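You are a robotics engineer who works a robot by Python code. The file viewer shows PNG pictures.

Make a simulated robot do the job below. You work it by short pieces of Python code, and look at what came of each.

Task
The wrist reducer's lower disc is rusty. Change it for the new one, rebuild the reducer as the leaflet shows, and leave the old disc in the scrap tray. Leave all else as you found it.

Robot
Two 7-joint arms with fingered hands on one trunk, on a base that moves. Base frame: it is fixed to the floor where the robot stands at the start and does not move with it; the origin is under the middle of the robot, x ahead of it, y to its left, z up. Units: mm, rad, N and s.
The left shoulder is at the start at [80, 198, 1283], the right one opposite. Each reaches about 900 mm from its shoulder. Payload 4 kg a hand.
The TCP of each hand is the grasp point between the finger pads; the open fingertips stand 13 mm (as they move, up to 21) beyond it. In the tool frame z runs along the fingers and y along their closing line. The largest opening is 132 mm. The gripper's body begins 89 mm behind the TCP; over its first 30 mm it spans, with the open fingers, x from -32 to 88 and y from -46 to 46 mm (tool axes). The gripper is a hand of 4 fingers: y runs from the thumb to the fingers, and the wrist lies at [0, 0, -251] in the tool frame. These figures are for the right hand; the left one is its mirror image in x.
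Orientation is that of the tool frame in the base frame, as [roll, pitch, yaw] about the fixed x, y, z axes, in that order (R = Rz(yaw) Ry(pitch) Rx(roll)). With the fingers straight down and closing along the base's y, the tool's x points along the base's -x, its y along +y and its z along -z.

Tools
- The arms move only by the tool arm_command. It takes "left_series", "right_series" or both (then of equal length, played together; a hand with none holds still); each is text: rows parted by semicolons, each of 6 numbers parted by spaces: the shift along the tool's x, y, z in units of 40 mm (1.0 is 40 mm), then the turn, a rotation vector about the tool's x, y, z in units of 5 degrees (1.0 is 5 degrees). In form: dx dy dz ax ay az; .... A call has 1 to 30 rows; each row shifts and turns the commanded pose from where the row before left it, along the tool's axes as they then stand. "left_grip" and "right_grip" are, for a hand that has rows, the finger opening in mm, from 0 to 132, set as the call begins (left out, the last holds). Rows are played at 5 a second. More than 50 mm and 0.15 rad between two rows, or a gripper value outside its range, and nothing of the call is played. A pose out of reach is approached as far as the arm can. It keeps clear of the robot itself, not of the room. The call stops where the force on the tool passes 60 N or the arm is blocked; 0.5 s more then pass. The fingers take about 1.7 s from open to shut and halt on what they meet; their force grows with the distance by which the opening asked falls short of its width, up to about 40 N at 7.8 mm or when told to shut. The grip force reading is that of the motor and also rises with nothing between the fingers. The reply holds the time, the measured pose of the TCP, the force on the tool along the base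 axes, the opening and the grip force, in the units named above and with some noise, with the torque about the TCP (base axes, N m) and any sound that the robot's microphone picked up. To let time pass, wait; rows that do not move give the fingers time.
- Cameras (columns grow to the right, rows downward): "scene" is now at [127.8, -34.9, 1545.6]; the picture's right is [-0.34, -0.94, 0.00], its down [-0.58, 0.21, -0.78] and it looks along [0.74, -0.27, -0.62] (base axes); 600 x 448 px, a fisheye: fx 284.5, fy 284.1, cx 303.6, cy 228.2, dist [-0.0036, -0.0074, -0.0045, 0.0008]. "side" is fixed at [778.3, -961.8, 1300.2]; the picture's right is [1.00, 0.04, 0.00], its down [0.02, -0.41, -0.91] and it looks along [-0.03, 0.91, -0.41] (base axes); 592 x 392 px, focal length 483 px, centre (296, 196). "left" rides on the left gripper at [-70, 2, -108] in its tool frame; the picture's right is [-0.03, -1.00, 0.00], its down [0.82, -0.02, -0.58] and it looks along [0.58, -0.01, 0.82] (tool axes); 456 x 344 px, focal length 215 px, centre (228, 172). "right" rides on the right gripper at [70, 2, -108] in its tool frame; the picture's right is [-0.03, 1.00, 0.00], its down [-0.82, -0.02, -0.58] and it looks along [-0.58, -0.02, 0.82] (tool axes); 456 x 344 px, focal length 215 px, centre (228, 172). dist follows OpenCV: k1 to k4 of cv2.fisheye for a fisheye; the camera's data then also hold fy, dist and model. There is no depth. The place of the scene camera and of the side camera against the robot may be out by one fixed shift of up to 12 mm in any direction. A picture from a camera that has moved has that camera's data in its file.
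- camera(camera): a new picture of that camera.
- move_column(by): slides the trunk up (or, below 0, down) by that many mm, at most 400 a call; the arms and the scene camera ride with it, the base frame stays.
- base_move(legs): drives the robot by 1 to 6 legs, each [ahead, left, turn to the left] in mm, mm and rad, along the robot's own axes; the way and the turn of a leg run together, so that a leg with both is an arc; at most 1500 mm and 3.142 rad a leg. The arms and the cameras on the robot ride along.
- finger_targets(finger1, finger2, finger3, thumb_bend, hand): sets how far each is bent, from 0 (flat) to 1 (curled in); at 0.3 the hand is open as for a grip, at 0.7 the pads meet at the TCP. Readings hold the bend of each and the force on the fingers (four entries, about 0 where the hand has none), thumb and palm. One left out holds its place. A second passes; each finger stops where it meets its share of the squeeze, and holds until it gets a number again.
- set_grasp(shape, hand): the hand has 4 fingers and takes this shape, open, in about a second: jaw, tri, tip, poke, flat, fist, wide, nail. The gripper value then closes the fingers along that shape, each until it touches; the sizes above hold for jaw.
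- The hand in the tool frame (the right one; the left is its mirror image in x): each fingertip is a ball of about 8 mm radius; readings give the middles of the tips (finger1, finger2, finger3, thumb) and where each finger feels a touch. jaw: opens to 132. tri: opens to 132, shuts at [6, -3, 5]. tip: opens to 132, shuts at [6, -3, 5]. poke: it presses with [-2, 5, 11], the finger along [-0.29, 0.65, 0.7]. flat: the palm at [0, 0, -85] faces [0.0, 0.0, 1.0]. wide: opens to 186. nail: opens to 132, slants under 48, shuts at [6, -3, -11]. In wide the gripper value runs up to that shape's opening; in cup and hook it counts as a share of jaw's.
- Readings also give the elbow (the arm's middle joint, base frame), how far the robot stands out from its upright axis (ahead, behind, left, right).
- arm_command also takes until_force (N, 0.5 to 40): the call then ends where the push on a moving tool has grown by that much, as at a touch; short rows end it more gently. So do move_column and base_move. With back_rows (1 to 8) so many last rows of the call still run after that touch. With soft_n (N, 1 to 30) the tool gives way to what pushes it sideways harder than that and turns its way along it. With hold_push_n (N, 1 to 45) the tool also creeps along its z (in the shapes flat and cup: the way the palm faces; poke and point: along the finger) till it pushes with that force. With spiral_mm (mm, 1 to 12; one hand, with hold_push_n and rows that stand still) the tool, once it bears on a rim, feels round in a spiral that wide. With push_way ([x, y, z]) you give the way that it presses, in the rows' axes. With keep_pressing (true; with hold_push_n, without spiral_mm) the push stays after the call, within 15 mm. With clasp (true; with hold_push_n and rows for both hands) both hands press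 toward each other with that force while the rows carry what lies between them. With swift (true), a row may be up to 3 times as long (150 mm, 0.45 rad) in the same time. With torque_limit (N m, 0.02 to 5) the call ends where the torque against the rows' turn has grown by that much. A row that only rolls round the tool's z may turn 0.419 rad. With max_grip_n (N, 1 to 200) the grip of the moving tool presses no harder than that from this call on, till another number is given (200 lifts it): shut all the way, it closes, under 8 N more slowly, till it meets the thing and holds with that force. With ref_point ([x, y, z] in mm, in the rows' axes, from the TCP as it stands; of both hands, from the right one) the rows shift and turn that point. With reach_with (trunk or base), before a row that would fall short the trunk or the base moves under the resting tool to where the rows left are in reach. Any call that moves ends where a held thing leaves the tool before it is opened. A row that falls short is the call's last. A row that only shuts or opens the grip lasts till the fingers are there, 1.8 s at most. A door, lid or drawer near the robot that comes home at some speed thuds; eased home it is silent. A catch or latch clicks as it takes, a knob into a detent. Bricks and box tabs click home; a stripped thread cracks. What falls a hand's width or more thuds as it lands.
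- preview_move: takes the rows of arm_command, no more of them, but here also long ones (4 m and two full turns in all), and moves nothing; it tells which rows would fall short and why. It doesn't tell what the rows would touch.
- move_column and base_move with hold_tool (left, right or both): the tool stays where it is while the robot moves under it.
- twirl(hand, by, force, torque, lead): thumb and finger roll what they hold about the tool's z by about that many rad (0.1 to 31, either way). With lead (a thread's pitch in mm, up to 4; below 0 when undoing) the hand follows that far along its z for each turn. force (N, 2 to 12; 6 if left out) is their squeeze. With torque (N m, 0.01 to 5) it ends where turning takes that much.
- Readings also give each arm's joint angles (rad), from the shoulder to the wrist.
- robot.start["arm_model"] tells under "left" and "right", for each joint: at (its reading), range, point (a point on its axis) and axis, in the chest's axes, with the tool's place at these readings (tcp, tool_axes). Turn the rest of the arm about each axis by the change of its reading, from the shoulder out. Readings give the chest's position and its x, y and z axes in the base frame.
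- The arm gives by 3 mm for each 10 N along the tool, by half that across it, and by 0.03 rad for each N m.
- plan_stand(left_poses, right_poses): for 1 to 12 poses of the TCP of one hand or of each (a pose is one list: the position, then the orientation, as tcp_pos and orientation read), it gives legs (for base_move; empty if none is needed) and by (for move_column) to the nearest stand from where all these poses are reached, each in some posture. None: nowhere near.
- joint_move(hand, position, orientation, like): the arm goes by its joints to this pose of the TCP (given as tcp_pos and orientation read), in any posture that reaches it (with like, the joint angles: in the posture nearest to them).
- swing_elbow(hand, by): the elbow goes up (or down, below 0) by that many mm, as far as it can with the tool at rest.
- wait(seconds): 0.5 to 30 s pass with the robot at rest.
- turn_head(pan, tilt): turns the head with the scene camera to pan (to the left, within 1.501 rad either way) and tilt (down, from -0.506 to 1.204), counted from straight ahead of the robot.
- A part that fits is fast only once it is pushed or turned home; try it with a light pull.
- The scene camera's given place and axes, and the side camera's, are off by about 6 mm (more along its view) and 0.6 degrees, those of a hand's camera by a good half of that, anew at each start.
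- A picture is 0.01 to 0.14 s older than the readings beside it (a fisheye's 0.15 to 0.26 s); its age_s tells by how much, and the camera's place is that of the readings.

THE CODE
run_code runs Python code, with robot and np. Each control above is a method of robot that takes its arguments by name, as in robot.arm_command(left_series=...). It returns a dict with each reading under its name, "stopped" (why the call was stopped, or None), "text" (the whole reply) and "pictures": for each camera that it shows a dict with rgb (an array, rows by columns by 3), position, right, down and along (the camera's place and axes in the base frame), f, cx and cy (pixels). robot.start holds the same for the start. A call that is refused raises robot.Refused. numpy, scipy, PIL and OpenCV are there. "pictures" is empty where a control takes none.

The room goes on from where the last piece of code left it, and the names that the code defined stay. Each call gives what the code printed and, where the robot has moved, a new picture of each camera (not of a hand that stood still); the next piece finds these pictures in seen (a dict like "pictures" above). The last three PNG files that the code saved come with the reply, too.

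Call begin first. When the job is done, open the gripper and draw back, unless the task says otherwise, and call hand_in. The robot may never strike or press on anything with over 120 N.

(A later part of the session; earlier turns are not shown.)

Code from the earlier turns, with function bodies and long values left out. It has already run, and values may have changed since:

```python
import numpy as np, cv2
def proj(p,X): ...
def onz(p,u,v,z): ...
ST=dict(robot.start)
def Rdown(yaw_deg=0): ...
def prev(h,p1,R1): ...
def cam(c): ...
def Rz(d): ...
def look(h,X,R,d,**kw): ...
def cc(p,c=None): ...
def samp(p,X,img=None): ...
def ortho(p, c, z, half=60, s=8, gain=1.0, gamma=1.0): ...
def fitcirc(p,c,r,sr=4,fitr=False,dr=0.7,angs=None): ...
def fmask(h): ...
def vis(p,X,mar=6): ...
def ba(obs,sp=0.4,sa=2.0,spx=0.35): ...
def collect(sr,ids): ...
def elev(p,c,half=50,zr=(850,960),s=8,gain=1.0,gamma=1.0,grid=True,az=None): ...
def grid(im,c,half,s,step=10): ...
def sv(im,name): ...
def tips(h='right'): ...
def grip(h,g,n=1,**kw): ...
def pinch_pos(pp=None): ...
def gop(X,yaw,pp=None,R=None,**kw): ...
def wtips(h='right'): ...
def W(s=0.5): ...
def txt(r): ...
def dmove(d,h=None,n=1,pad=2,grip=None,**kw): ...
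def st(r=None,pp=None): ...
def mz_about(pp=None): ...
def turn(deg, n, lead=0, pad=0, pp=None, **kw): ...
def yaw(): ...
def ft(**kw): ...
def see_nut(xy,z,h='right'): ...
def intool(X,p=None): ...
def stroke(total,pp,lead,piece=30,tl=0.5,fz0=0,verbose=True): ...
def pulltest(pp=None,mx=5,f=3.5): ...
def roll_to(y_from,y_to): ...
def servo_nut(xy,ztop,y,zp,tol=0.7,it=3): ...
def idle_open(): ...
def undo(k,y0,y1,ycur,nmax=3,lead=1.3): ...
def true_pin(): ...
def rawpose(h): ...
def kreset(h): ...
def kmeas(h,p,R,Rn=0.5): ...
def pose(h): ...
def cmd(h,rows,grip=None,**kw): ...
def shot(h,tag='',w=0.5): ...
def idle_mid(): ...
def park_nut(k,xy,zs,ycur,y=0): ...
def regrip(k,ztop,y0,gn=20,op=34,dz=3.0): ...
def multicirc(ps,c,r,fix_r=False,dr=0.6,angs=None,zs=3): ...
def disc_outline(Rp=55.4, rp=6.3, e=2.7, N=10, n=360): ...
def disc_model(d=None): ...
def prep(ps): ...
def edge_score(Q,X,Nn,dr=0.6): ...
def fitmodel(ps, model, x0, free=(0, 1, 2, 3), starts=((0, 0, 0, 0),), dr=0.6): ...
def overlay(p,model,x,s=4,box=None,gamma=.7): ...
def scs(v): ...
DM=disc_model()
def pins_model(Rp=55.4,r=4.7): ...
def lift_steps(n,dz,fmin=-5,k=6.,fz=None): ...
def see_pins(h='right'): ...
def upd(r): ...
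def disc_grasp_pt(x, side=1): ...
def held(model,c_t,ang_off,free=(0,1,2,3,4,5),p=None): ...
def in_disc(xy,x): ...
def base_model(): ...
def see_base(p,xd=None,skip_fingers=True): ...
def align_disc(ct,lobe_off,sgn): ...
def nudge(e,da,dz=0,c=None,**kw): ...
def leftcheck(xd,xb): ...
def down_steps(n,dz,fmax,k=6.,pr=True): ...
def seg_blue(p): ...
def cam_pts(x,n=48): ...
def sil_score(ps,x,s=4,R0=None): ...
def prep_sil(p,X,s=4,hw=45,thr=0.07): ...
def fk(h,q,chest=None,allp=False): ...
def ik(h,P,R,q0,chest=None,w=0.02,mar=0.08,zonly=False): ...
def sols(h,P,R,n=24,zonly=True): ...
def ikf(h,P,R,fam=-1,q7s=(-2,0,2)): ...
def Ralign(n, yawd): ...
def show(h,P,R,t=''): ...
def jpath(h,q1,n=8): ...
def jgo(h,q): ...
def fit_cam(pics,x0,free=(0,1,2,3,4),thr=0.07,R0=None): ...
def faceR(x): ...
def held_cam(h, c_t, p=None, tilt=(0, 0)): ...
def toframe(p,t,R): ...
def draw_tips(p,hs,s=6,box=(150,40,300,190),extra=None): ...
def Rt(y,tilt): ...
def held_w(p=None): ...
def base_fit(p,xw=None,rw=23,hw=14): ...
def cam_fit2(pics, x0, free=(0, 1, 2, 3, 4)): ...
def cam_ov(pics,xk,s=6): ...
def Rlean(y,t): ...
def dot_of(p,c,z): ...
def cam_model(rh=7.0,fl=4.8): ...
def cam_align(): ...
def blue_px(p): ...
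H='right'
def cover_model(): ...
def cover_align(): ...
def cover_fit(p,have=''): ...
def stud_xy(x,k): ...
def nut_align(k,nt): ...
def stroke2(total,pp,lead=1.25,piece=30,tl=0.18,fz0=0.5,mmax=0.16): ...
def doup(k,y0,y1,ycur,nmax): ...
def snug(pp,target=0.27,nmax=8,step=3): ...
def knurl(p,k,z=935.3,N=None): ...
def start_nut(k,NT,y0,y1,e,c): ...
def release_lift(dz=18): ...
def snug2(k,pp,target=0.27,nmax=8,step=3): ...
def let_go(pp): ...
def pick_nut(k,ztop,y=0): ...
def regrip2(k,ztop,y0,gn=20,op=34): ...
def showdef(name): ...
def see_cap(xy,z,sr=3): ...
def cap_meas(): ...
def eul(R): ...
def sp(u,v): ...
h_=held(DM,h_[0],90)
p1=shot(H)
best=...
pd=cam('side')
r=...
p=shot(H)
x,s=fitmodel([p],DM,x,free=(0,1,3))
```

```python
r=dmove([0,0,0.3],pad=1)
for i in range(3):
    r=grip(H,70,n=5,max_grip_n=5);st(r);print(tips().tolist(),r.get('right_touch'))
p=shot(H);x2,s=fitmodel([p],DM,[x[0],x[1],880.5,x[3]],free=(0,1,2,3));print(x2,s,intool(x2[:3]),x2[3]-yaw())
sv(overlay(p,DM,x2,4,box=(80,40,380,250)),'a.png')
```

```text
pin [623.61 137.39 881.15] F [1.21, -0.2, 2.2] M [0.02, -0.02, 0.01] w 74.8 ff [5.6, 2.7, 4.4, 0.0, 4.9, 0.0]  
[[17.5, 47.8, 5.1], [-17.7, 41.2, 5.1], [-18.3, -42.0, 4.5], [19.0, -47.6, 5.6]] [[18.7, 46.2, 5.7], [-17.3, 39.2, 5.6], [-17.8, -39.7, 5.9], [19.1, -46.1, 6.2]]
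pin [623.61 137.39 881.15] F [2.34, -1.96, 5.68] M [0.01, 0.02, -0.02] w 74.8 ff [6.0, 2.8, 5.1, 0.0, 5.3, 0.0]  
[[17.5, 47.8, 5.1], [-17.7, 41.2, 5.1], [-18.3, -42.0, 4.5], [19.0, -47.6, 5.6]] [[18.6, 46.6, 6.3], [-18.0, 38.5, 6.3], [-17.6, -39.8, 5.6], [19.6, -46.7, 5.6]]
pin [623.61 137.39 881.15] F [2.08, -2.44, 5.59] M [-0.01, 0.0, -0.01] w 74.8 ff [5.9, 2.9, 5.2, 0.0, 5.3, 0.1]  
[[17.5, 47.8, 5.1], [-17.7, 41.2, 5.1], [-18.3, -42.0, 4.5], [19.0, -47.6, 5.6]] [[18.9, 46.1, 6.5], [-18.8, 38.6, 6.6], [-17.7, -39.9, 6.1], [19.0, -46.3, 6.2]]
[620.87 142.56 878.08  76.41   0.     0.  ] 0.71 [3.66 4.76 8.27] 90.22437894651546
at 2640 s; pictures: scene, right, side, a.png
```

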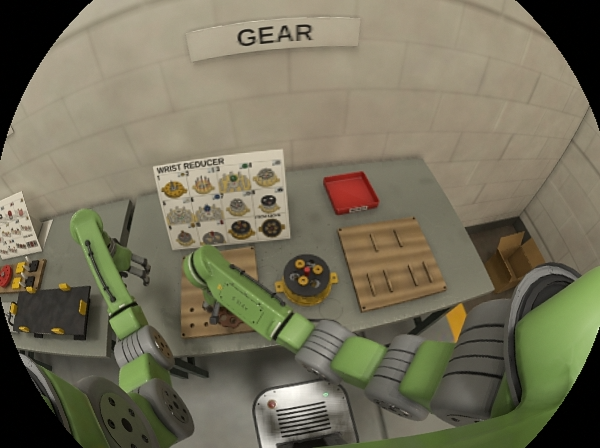

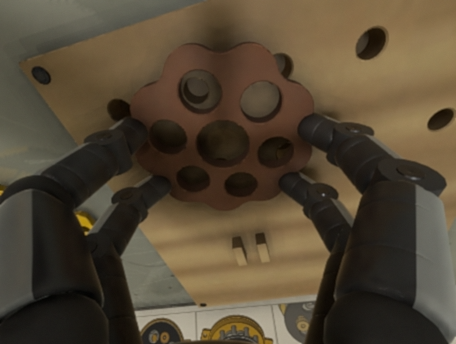

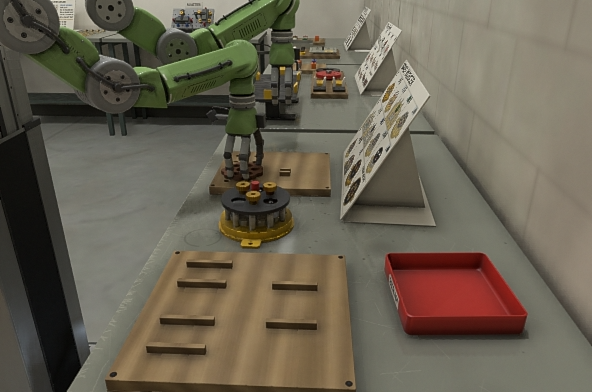

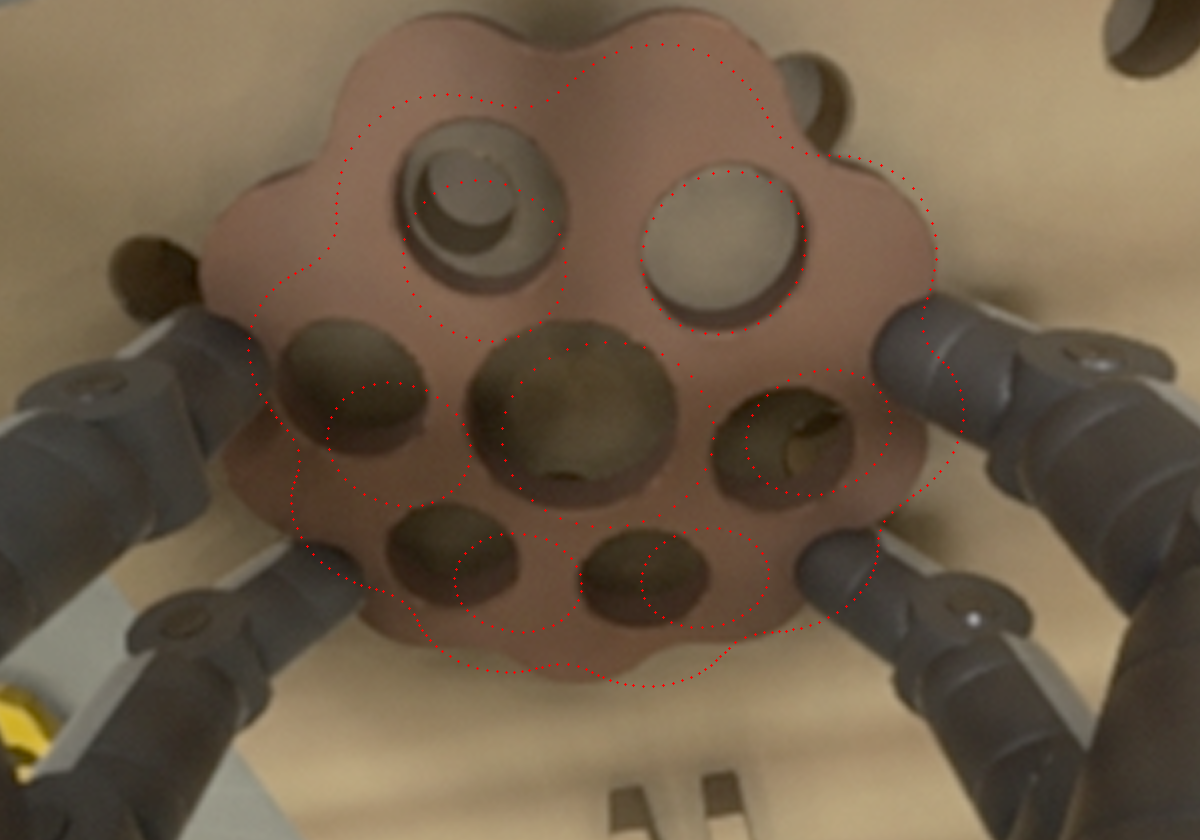

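```python
x2,s=fitmodel([p],DM,[614.5,137,880.3,65],free=(0,1,2,3),starts=((0,0,0,0),(2,0,0,0),(0,2,0,0),(-2,0,0,0),(0,-2,0,0)));print(x2,s,intool(x2[:3],p),x2[3]-yaw())
q=cc(p)
for uv in ((20,65),(120,25),(195,3),(70,137),(195,307),(41,75)): print(uv,onz(q,*uv,870.3).round(1))
sv(grid(ortho(p,[590,95],870.3,half=60,s=8,gamma=.7),0,60,8),'a.png')
for i in range(3):
    r=dmove([0,0,0.5],pad=3);st(r);print(r.get('right_touch'))
```

```text
[614.99 138.9  880.92  65.61   0.     0.  ] 1.31 [ 8.49 -0.19  5.42] 79.42851975024992
(20, 65) [549.5  51.6 870.3]
(120, 25) [548.1 109.  870.3]
(195, 3) [549.7 144.8 870.3]
(70, 137) [589.9  49.  870.3]
(195, 307) [825.8  41.7 870.3]
(41, 75) [556.1  58.3 870.3]
pin [622.72 137.84 883.21] F [2.29, -1.7, 9.43] M [0.11, 0.1, -0.03] w 69.5 ff [12.5, 1.1, 4.4, 0.0, 3.8, 0.1]  
[[20.1, 43.6, 10.6], [-14.0, 39.1, 14.4], [-14.7, -40.8, 11.7], [18.8, -44.4, 9.4]]
pin [622.76 137.79 884.26] F [1.97, -0.24, 8.45] M [0.08, 0.09, -0.09] w 70.1 ff [8.1, 0.0, 2.3, 0.0, 2.0, 0.0]  
[[20.7, 45.0, 11.1], None, [-15.6, -42.6, 11.8], [18.1, -45.3, 8.3]]
pin [622.76 137.79 884.76] F [1.89, -0.34, 8.1] M [0.09, 0.08, -0.09] w 70.2 ff [8.4, 0.0, 2.1, 0.0, 2.0, 0.0]  
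[[20.6, 44.9, 10.4], None, [-16.3, -41.8, 13.3], [17.4, -44.7, 8.3]]
at 2643 s; pictures: scene, right, side, a.png
```

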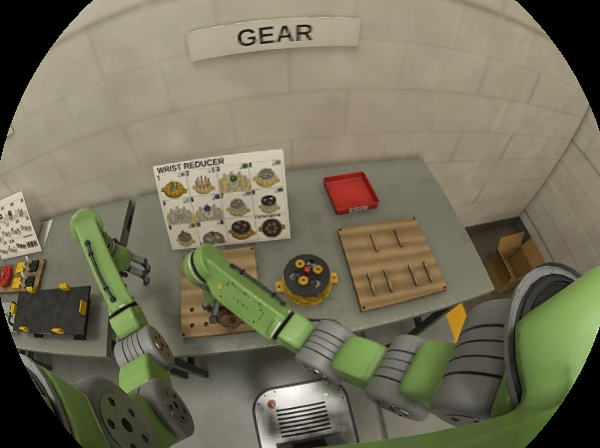

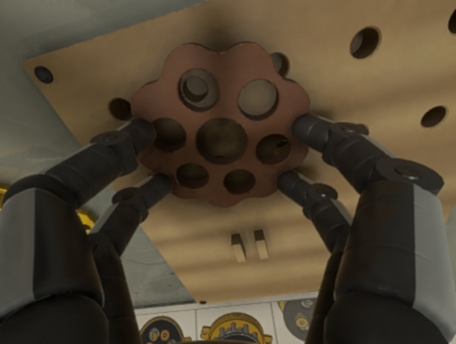

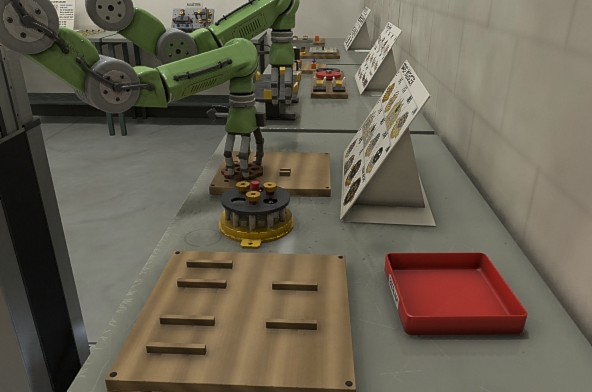

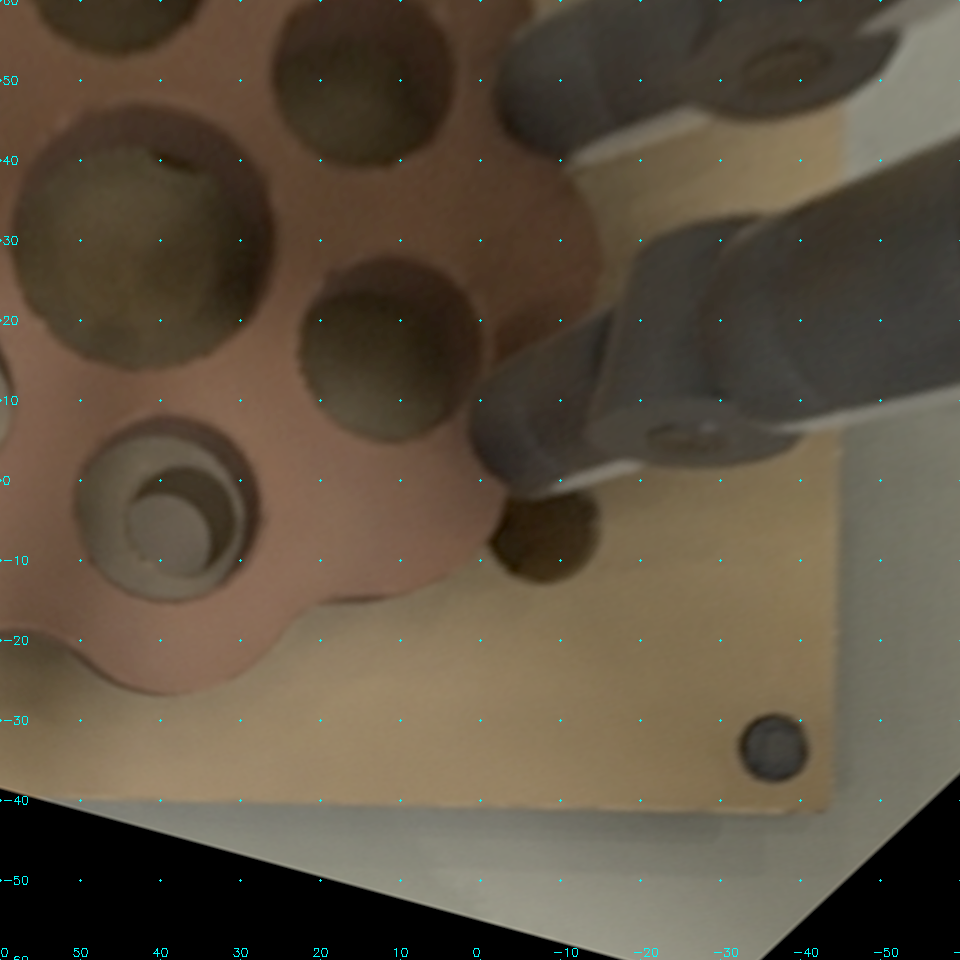

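```python
r=dmove([0,0,5],n=2,pad=0);r=grip(H,106,n=6,max_grip_n=20);st(r)
p=shot(H);x,s=fitmodel([p],DM,[615,138.9,880.7,65.6],free=(0,1,3));print(x,s)
prev(H,[570,72,884],Rdown(-24))
prev(H,[560,62,881],Rdown(45))
prev(H,[560,62,940],Rdown(45))
print(ST['right_joint angles'],ST['right_elbow'])
```

```text
pin [622.51 138.21 888.29] F [0.25, 0.03, 0.29] M [-0.02, -0.02, 0.02] w 104.3 ff [0.1, 0.0, 0.0, 0.1, 0.0, 0.0]  
[613.67 138.31 880.7   65.14   0.     0.  ] 1.35
every row is in reach
right fingertips at the last pose, as now bent (base frame): [[578.0, 135.0, 876.0], [610.0, 119.0, 875.0], [560.0, 9.0, 876.0], [528.0, 24.0, 875.0]]
every row is in reach
right fingertips at the last pose, as now bent (base frame): [[503.0, 92.0, 873.0], [530.0, 117.0, 872.0], [615.0, 31.0, 873.0], [589.0, 6.0, 872.0]]
every row is in reach
right fingertips at the last pose, as now bent (base frame): [[503.0, 92.0, 932.0], [530.0, 117.0, 931.0], [615.0, 31.0, 932.0], [589.0, 6.0, 931.0]]
[-0.777, 0.258, 0.351, 1.124, 2.398, 2.145, 1.843] [400.1, -78.7, 1133.8]
at 2647 s; pictures: scene, right, side
```

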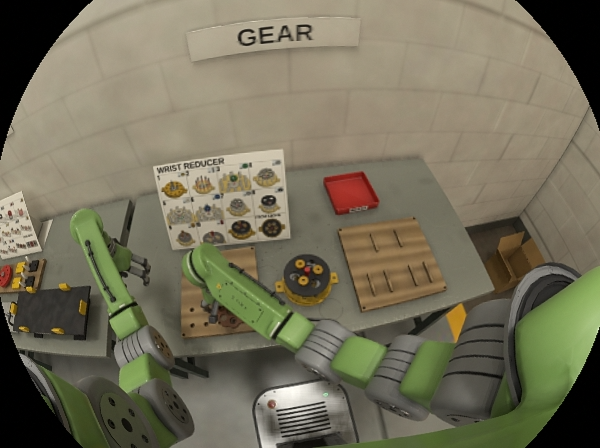

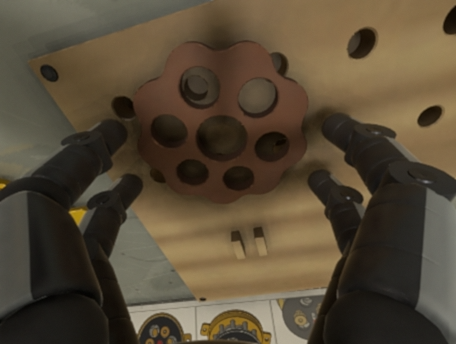

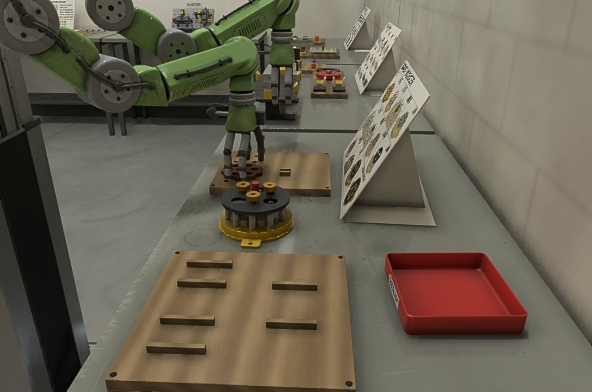

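```python
r=gop([*disc_grasp_pt(x),890],x[3]-90,quiet=True,step=4,pad=1,grip=101)
p=shot(H);x,s=fitmodel([p],DM,x,free=(0,1,3));print(x,s,intool(x[:3]),x[3]-yaw())
r=gop([*disc_grasp_pt(x),881],x[3]-90,step=1.5,until_force=2,quiet=True);st(r)
for i in range(8):
    r=dmove([0,0,-0.6],pad=2)
    if ST[H+'_mean force'][2]>0.8 or max(ST[H+'_finger forces'])>0.5: break
st(r);print(r.get('right_touch'));ZT=pinch_pos()[2]
r=dmove([0,0,0.7],pad=2);st(r)
def see_disc(x,free=(0,1,3),st_=((0,0,0,0),(2,0,0,0),(0,2,0,0),(-2,0,0,0),(0,-2,0,0))):
    p=shot(H);x,s=fitmodel([p],DM,x,free=free,starts=st_);print('disc',x[:4].round(1),s,'tool',intool(x[:3],p).round(1),round(x[3]-yaw(),1));return x,p
x,p=see_disc(x)
TG=np.array([567.5,69.0])
for i in range(4):
    d=TG-x[:2];d=d/np.linalg.norm(d)*10
    ct=intool(x[:3])
    r=dmove([d[0],d[1],0],n=5,pad=2,until_force=5);st(r);print(r.get('right_touch'))
    t,R=pose(H);X=t+R@np.array([ct[0],max(ct[1],6),ct[2]]);x,p=see_disc(np.r_[X[:2],880.7,x[3],0,0])
    if r['stopped'] or abs(ST[H+'_mean force'][2])>2.5: break
sv(overlay(p,DM,x,3,box=(0,0,456,344)),'a.png')
```

```text
[615.92 138.31 880.7   65.13   0.     0.  ] 1.27 [-1.91  4.04 12.37] 89.97024070852014
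pin [614.16 135.42 880.78] F [1.4, 0.2, 0.1] M [0.0, 0.02, 0.02] w 98.6 ff [0.0, 0.0, 0.1, 0.0, 0.1, 0.0]  
pin [613.86 135.57 879.16] F [-0.35, -0.27, 0.5] M [0.06, -0.05, 0.0] w 98.6 ff [0.0, 1.1, 0.1, 0.0, 0.1, 0.0]  
[None, [-18.3, 62.5, 14.5], None, None]
pin [613.59 135.44 879.72] F [-0.54, 0.07, -0.07] M [-0.02, -0.03, 0.04] w 98.6 ff [0.0, 0.1, 0.0, 0.1, 0.0, 0.0]  
disc [614.4 139.2 880.7  65.1] 1.38 tool [1.  3.9 3.9] 89.9
pin [607.52 126.06 878.76] F [0.34, 0.9, 0.58] M [0.02, -0.02, 0.0] w 101.6 ff [0.2, 0.9, 0.0, 0.1, 0.0, 0.0]  
[None, [-17.2, 55.5, 7.6], None, None]
disc [613.2 137.2 880.7  65.1] 1.37 tool [-0.2 11.8  3.1] 90.0
pin [602.35 118.25 878.8 ] F [0.52, 0.73, -0.14] M [0.01, -0.01, -0.02] w 100.4 ff [0.7, 0.2, 0.0, 0.0, 0.1, 0.1]  
[[17.9, 53.9, 5.1], None, None, None]
disc [603.2 128.6 880.7  61.3] 1.34 tool [3.8 9.7 2.9] 86.3
pin [597.74 109.67 878.41] F [0.61, 0.86, 0.62] M [-0.02, 0.0, 0.04] w 101.8 ff [0.2, 0.1, 0.0, 0.0, 0.0, 0.0]  
None
disc [600.4 120.3 880.7  63.2] 1.3 tool [ 2.1 10.7  2.7] 88.2
pin [592.13 101.16 879.35] F [1.24, 1.19, 0.25] M [0.14, -0.07, 0.07] w 102.3 ff [0.1, 0.6, 0.1, 0.1, 0.0, 0.0]  
[None, [-19.4, 56.8, 4.9], None, None]
disc [601.3 106.9 880.7  73.1] 1.37 tool [-5.7  9.8  3.6] 98.1
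at 2663 s; pictures: scene, right, side, a.png
```

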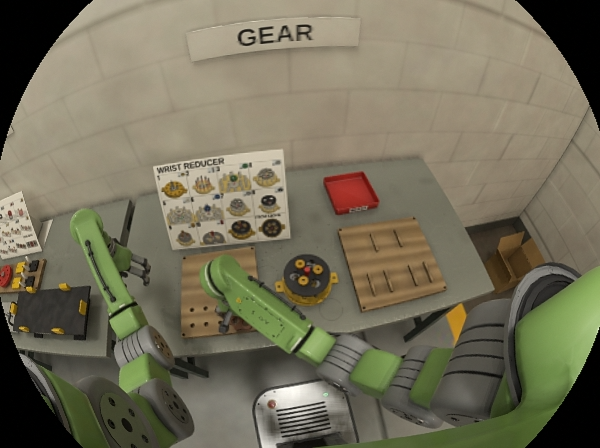

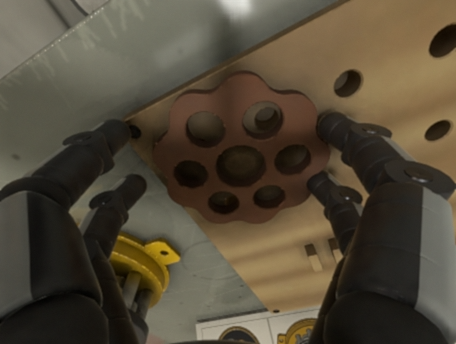

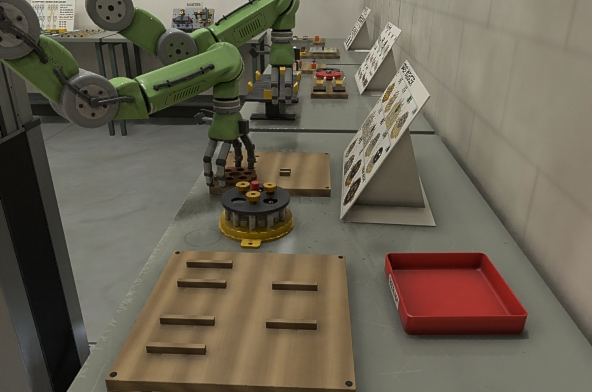

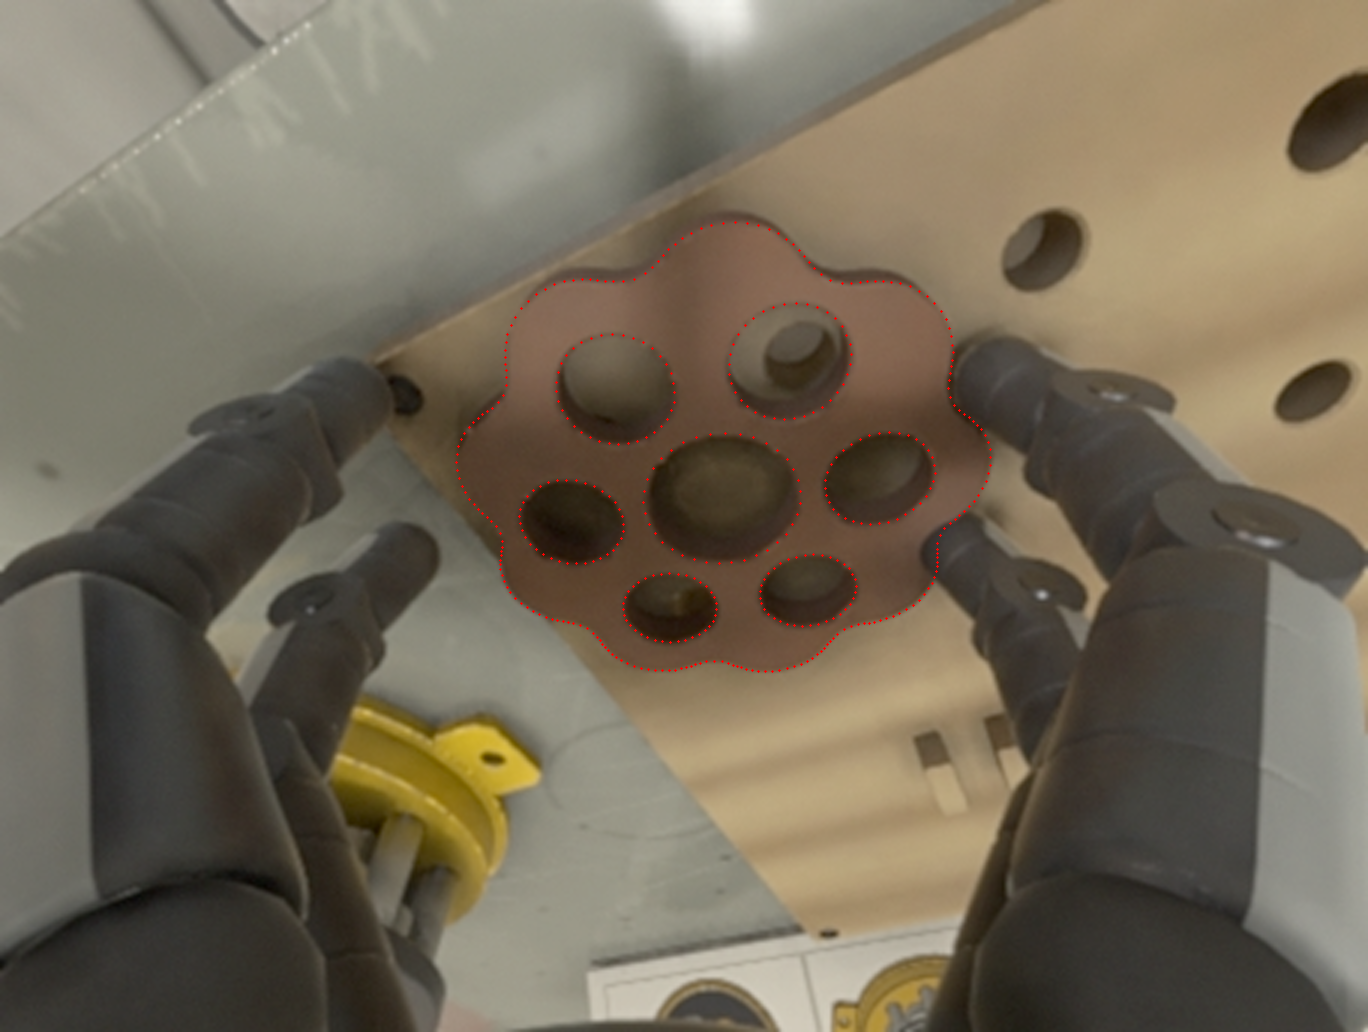

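```python
for i in range(9):
    d=TG-x[:2];L=np.linalg.norm(d)
    if L<9: break
    d=d/L*min(8,L-7)
    ct=intool(x[:3])
    r=dmove([d[0],d[1],np.clip(879.2-pinch_pos()[2],-0.3,0.3)],n=6,pad=2,until_force=5);st(r);print(r.get('right_touch'))
    t,R=pose(H);X=t+R@ct
    x,p=see_disc(np.r_[X[:2],880.7,x[3],0,0],st_=((0,0,0,0),(3,0,0,5),(-3,0,0,-5),(0,3,0,0),(0,-3,0,0),(3,0,0,-5),(-3,0,0,5)))
    if r['stopped'] or abs(ST[H+'_mean force'][2])>2.5: break
sv(overlay(p,DM,x,3,box=(0,0,456,344)),'a.png')
```

```text
pin [587.05  94.83 879.06] F [0.48, 0.31, 0.71] M [0.01, -0.01, -0.02] w 101.9 ff [0.3, 0.4, 0.0, 0.0, 0.0, 0.0]  
[None, [-17.2, 57.0, 8.5], None, None]
disc [591.6 103.4 880.7  64.8] 1.39 tool [-0.7  9.7  3.2] 89.9
pin [585.9   93.79 879.5 ] F [1.0, -0.4, -1.1] M [0.01, 0.02, 0.01] w 101.4 ff [0.1, 0.1, 0.0, 0.0, 0.0, 0.1] stopped in row 2 (right hand): the force on the tool changed by as much as was asked; the commanded pose now lies on the row's line, as far along as the tool got 
None
disc [589.3 103.2 880.7  62.2] 1.44 tool [1.1 9.7 3.5] 87.4
at 2667 s; pictures: scene, right, side, a.png
```

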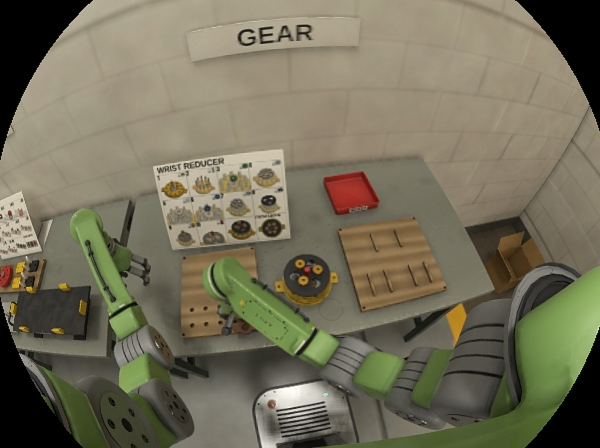

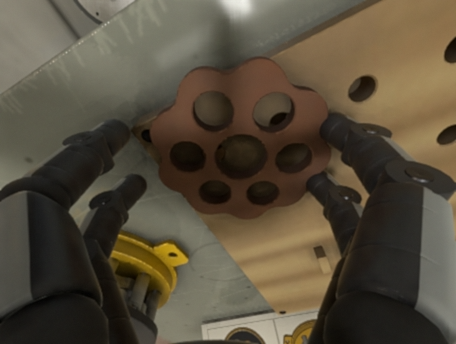

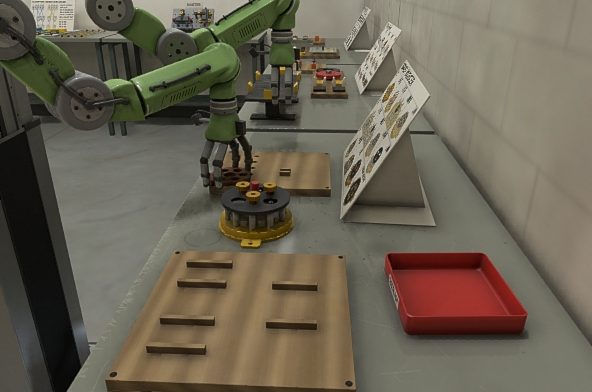

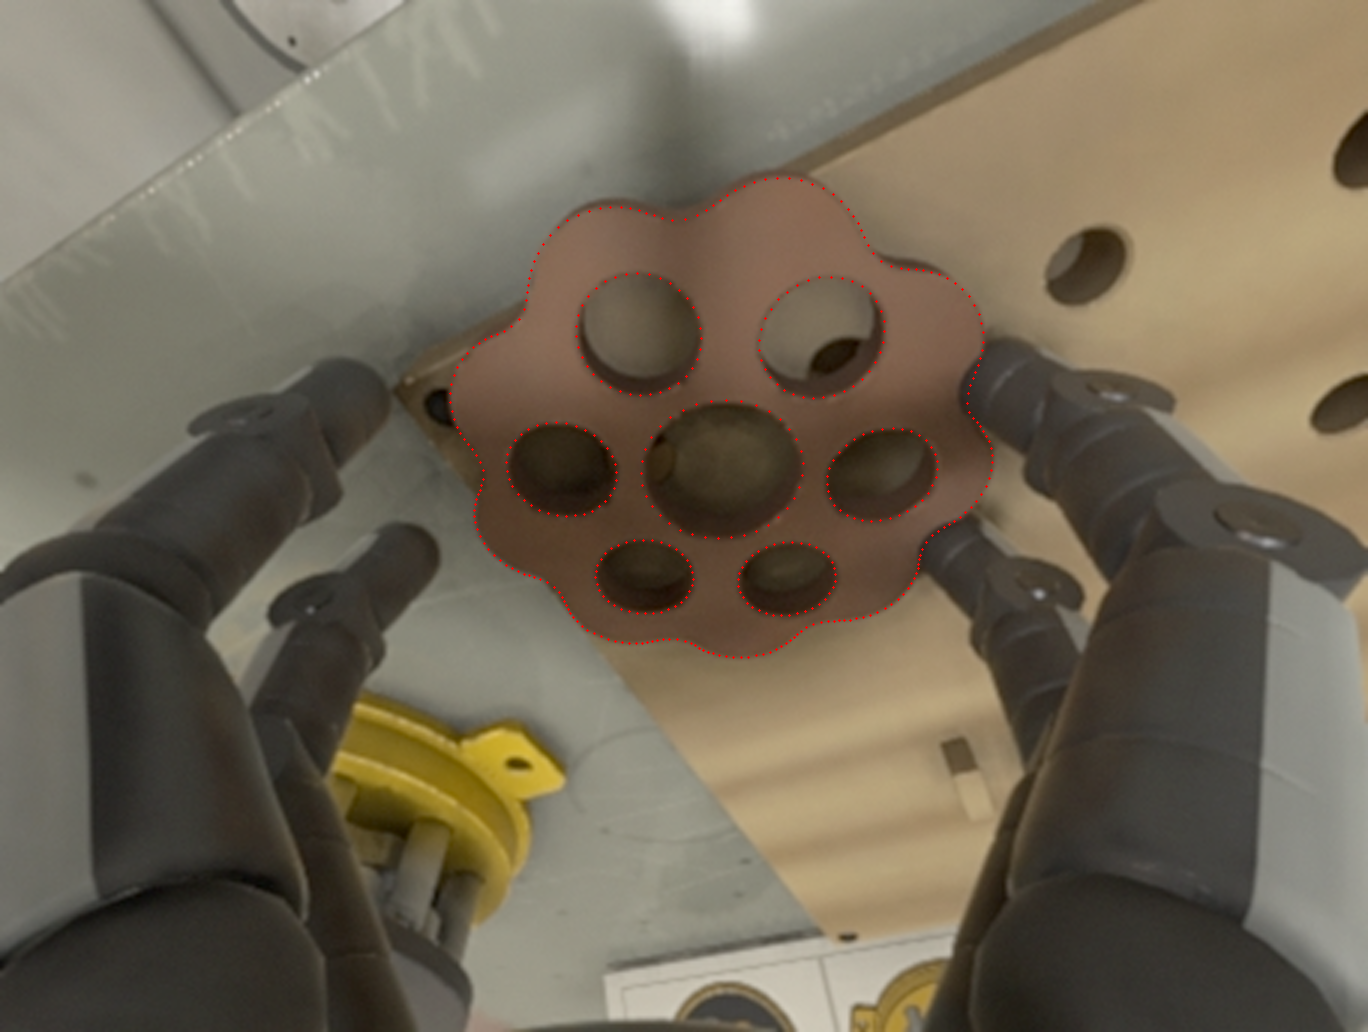

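```python
for i in range(8):
    d=TG-x[:2];L=np.linalg.norm(d);d=d/L*2
    ct=intool(x[:3])
    r=dmove([d[0],d[1],np.clip(879.0-pinch_pos()[2],-0.3,0.3)],n=3,pad=2,until_force=6);st(r);print(r.get('right_touch'))
    t,R=pose(H);X=t+R@ct
    x,p=see_disc(np.r_[X[:2],880.7,x[3],0,0],st_=((0,0,0,0),(3,0,0,5),(-3,0,0,-5),(0,3,0,0),(0,-3,0,0),(3,0,0,-5),(-3,0,0,5)))
    if r['stopped'] or np.abs(ST[H+'_mean force']).max()>3.5: break
sv(overlay(p,DM,x,4,box=(60,30,380,260)),'a.png')
```

```text
pin [585.26  92.8  879.11] F [0.21, 0.47, -0.02] M [0.04, -0.02, -0.01] w 101.4 ff [0.6, 0.6, 0.0, 0.1, 0.0, 0.0]  
[[18.8, 59.2, 10.3], [-17.1, 57.5, 10.5], None, None]
disc [589.1 102.6 880.7  62.3] 1.38 tool [ 0.5 10.1  3.5] 87.5
pin [583.91  91.69 878.78] F [0.51, 0.81, 0.28] M [0.03, -0.02, -0.03] w 101.5 ff [0.3, 0.4, 0.0, 0.0, 0.0, 0.1]  
[[17.3, 53.7, 4.7], [-15.2, 53.1, 5.0], None, None]
disc [586.3 101.2 880.7  61.4] 1.45 tool [2.  9.6 3.2] 86.6
pin [582.81  89.9  879.18] F [0.38, 0.31, 0.05] M [-0.02, 0.02, -0.03] w 101.8 ff [0.2, 0.5, 0.0, 0.1, 0.0, 0.0]  
[None, [-17.9, 52.8, 5.6], None, None]
disc [586.3  99.3 880.7  64.1] 1.43 tool [0.9 9.9 3.5] 89.3
pin [582.07  87.49 878.02] F [0.28, 0.64, 1.57] M [0.41, -0.27, -0.07] w 100.9 ff [0.0, 0.1, 0.0, 0.0, 0.0, 0.0]  
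None
disc [584.9  98.2 880.7  63.1] 1.42 tool [ 1.6 11.4  2.9] 88.3
pin [580.59  85.39 878.99] F [-0.41, 0.57, 1.81] M [0.13, 0.03, 0.06] w 101.5 ff [2.1, 0.2, 0.0, 0.0, 0.0, 0.0]  
[[18.0, 61.4, 12.7], [-18.0, 53.8, 5.1], None, None]
disc [585.7  94.7 880.7  66.3] 1.43 tool [-0.4 10.7  3.3] 91.5
pin [579.66  83.83 879.19] F [0.37, 0.66, -0.31] M [0.0, -0.02, -0.01] w 100.8 ff [0.1, 0.7, 0.1, 0.0, 0.0, 0.0]  
[None, [-18.4, 55.5, 5.5], None, None]
disc [585.3  94.  880.7  66.2] 1.41 tool [-0.6 11.6  3.6] 91.4
pin [578.8   82.17 879.04] F [0.76, 0.55, 0.51] M [0.05, -0.02, 0.04] w 100.8 ff [0.4, 0.9, 0.0, 0.0, 0.1, 0.0]  
[[17.7, 58.7, 9.7], [-17.5, 56.4, 6.7], None, None]
disc [581.8  93.  880.7  62.2] 1.41 tool [ 1.9 11.   3.2] 87.4
pin [577.99  82.29 879.2 ] F [0.3, -0.3, 0.5] M [0.01, 0.0, 0.01] w 101.7 ff [0.3, 0.0, 0.0, 0.1, 0.1, 0.0] stopped in row 3 (right hand): the force on the tool changed by as much as was asked; the commanded pose now lies on the row's line, as far along as the tool got 
[[17.9, 57.2, 9.3], None, None, None]
disc [579.2  92.  880.7  60.5] 1.42 tool [3.1 9.5 3.6] 85.8
at 2682 s; pictures: scene, right, side, a.png
```

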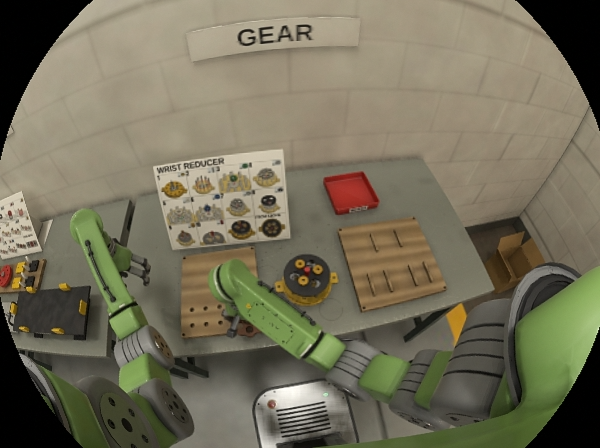

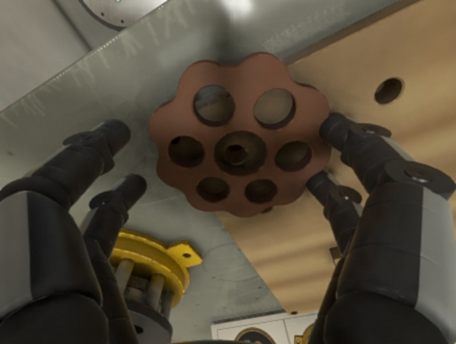

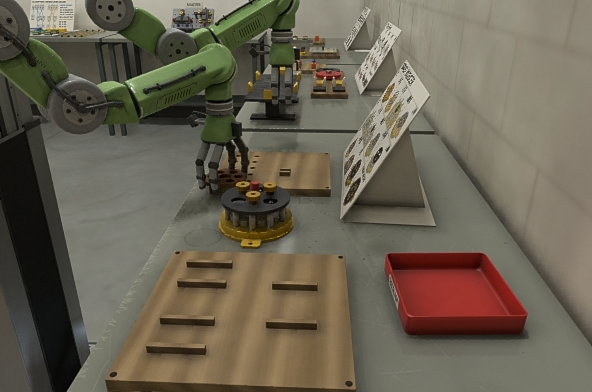

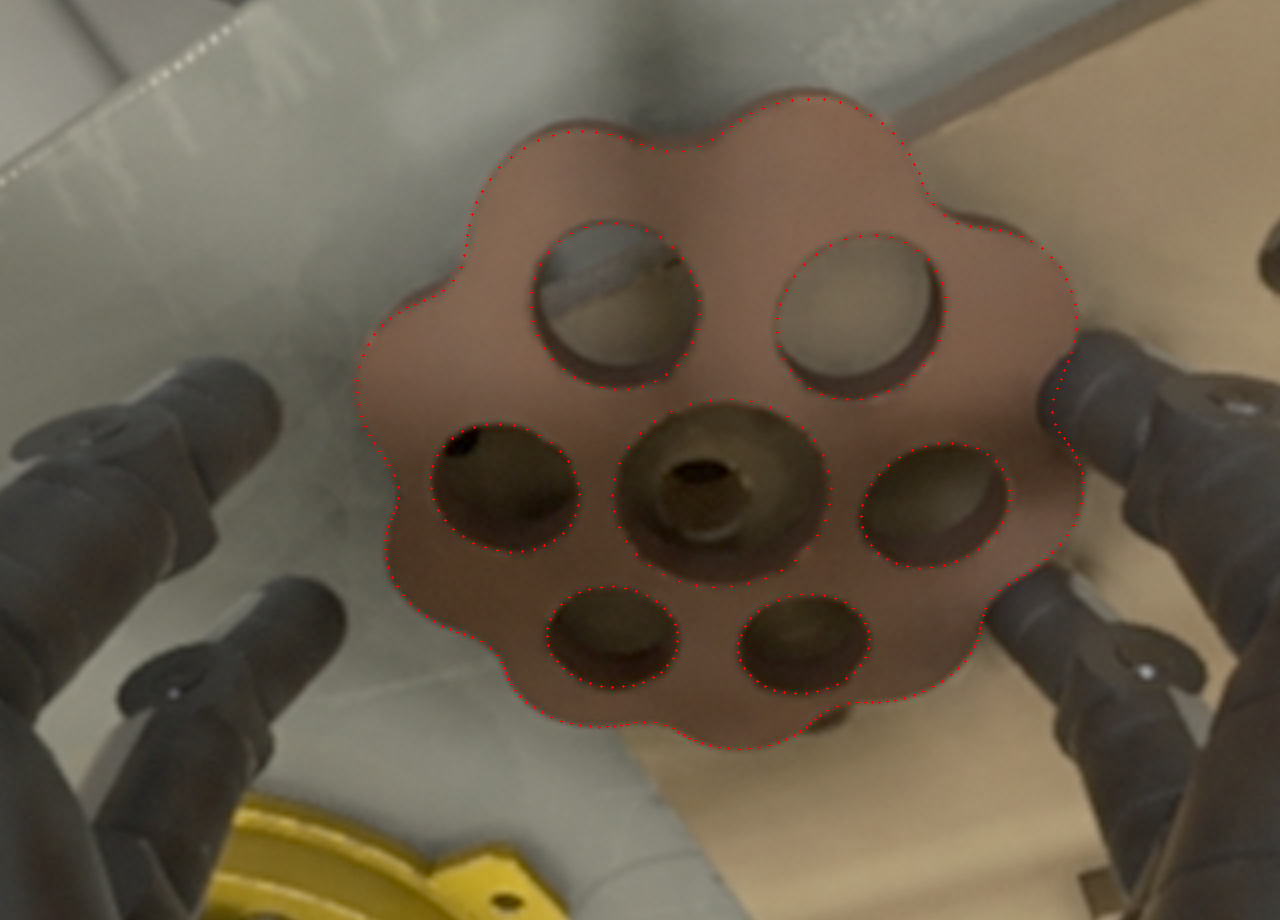

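```python
for i in range(16):
    d=TG-x[:2];L=np.linalg.norm(d)
    if L<1.5 or x[0]<566 or x[1]<67.5: break
    d=d/L*min(2.5,L)
    ct=intool(x[:3])
    r=dmove([d[0],d[1],np.clip(879.6-pinch_pos()[2],-0.3,0.3)],n=3,pad=2,until_force=7);print(pinch_pos(),ST[H+'_mean force'],r.get('right_touch'),bool(r['stopped']))
    t,R=pose(H);X=t+R@ct
    x,p=see_disc(np.r_[X[:2],880.7,x[3],0,0],st_=((0,0,0,0),(3,0,0,5),(-3,0,0,-5),(0,3,0,0),(0,-3,0,0),(3,0,0,-5),(-3,0,0,5)))
    if np.abs(ST[H+'_mean force']).max()>3.5: break
sv(overlay(p,DM,x,4,box=(60,30,380,260)),'a.png')
```

```text
[576.89  80.03 879.64] [-0.13, 0.93, 0.14] [[17.7, 55.7, 5.3], None, None, None] False
disc [579.7  91.2 880.7  62.1] 1.4 tool [ 2.  11.5  3.6] 87.3
[575.79  78.17 879.55] [-0.04, 0.17, 0.23] [None, [-17.9, 55.1, 4.9], None, None] False
disc [582.3  86.5 880.7  68.5] 1.41 tool [-2.4 10.4  3.8] 93.6
[574.22  76.1  879.62] [0.68, 0.69, 0.27] [None, [-18.0, 54.9, 5.1], None, None] False
disc [581.3  85.4 880.7  67.3] 1.44 tool [-2.4 11.5  3.8] 92.4
[572.45  73.85 879.46] [0.29, 0.68, 0.92] [[18.6, 54.4, 4.3], None, None, None] False
disc [576.1  83.6 880.7  64.2] 1.41 tool [ 0.8 10.5  3.8] 89.4
[571.07  71.68 879.36] [0.38, 1.22, 0.22] [[19.3, 57.8, 6.2], [-17.6, 54.9, 5.1], None, None] False
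disc [575.4  82.3 880.7  63.1] 1.42 tool [ 0.5 11.5  3.7] 88.2
[569.7   69.66 879.69] [-0.18, 0.68, 0.01] [[16.6, 54.3, 5.2], [-17.7, 54.7, 5.5], None, None] False
disc [573.9  80.  880.7  64.8] 1.42 tool [ 0.6 11.   4. ] 90.0
[568.68  67.67 879.59] [0.56, 0.82, 0.1] [None, [-17.8, 54.3, 5.3], None, None] False
disc [574.3  77.7 880.7  67.1] 1.42 tool [-0.8 11.4  3.9] 92.3
[567.26  65.68 879.54] [0.53, 0.84, -0.22] [[19.3, 56.5, 8.2], [-17.8, 55.5, 5.5], None, None] False
disc [573.   75.8 880.7  65.1] 1.42 tool [-0.8 11.7  3.7] 90.3
[565.52  63.62 879.43] [0.55, 0.63, 0.36] [[17.7, 55.9, 4.6], None, None, None] False
disc [568.6  74.5 880.7  61.2] 1.44 tool [ 1.7 11.2  3.6] 86.4
[564.52  61.11 879.56] [0.38, 1.26, 0.2] [[17.6, 54.0, 4.4], None, None, None] False
disc [566.9  71.3 880.7  62.4] 1.44 tool [ 2.1 10.3  3.8] 87.6
[565.    58.59 879.68] [0.07, 1.1, 0.42] [[17.4, 55.0, 6.2], None, None, None] False
disc [566.7  69.3 880.7  61.7] 1.48 tool [ 3.  10.4  3.9] 86.9
at 2702 s; pictures: scene, right, side, a.png
```

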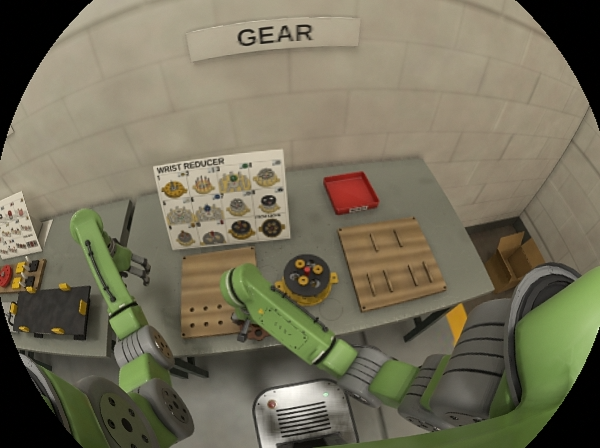

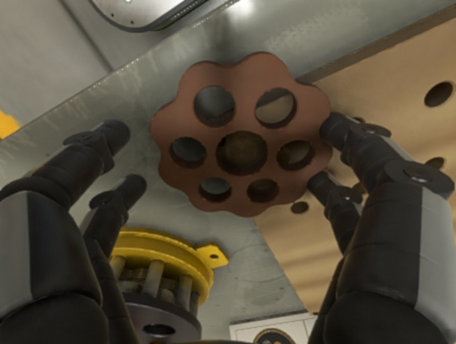

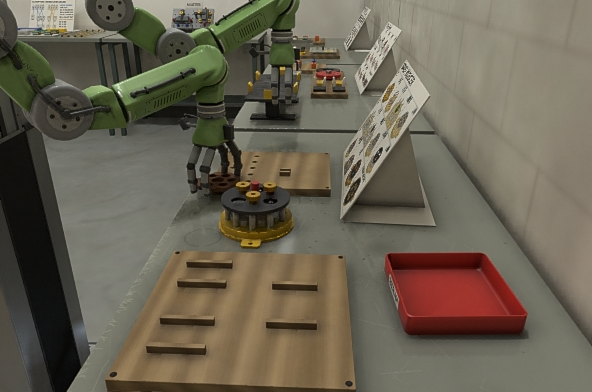

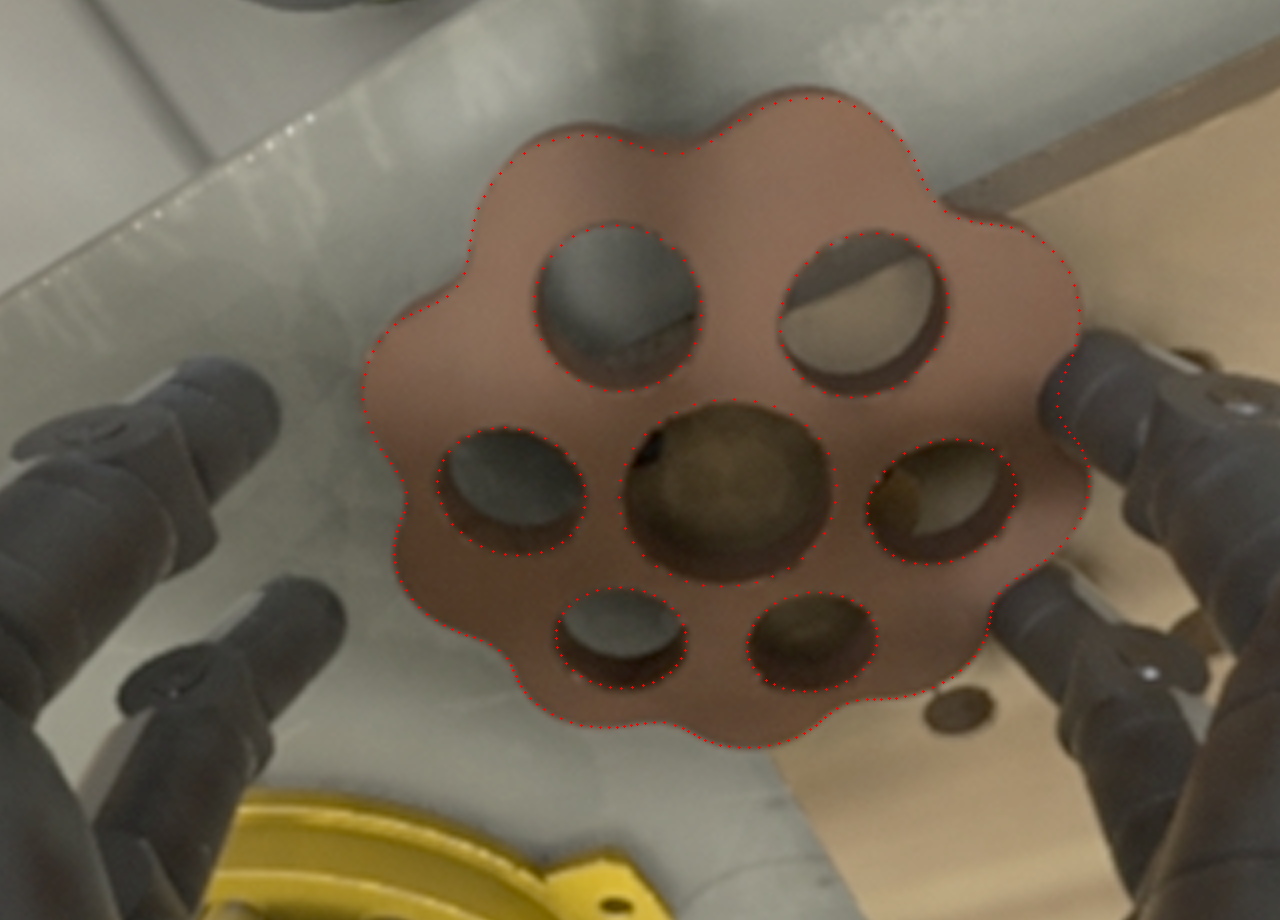

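```python
R=pose(H)[1];r=dmove(R@np.array([1.5,7,0]),n=3,pad=1);st(r)
r=dmove([0,0,30],n=5,pad=1);st(r)
x,p=see_disc(x)
YG=x[3]+160-180
PD=np.array([-8.4,0,5.])
r=gop([x[0],x[1],912],YG,pp=PD,grip=104,astep=0.1,pad=2);assert not r['stopped']
x,p=see_disc(x)
r=gop([x[0],x[1],892],x[3]-20,pp=PD,step=5,pad=2,quiet=True);x,p=see_disc(x,free=(0,1,2,3))
im=overlay(p,DM,x,3,box=(0,0,456,344))
t,R=pose(H)
for tp in ([18,41.6],[18,-41.6],[-18,47.7],[-18,-47.7]):
    X=t+R@np.r_[tp,5];X[2]=870.3;th=np.linspace(0,6.28,30)
    for u,v in proj(cc(p),X+6.3*np.c_[np.cos(th),np.sin(th),0*th])*3: cv2.circle(im,(int(u),int(v)),1,(0,255,255),-1)
    print(X)
sv(im,'a.png')
```

```text
pin [566.63  65.5  879.5 ] F [0.3, -0.5, 0.1] M [0.03, -0.03, 0.04] w 100.9 ff [0.0, 0.0, 0.0, 0.0, 0.0, 0.1]  
pin [567.09  65.68 909.95] F [0.0, 0.5, 0.0] M [-0.03, -0.01, 0.01] w 100.9 ff [0.1, 0.0, 0.0, 0.0, 0.1, 0.0]  
disc [566.7  69.5 880.7  61.8] 1.37 tool [ 2.   3.5 34.1] 86.9
right p [560.38  64.31 916.82] eul [-179.97   -0.06 -138.25] F [-0.4, 0.3, -0.4] M [-0.01, 0.01, -0.01] w 102.8 gf 0.2 stop None t 2707.8
disc [566.6  68.7 880.7  61.7] 1.31 tool [-7.7 -0.9 36.3] 20.0
disc [566.2  68.4 880.5  61.7] 1.36 tool [-8.3  0.3 16.8] 20.0
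[519.09  81.75 870.3 ]
[574.48  19.66 870.3 ]
[541.89 110.27 870.3 ]
[605.4   39.08 870.3 ]
at 2710 s; pictures: scene, right, side, a.png
```

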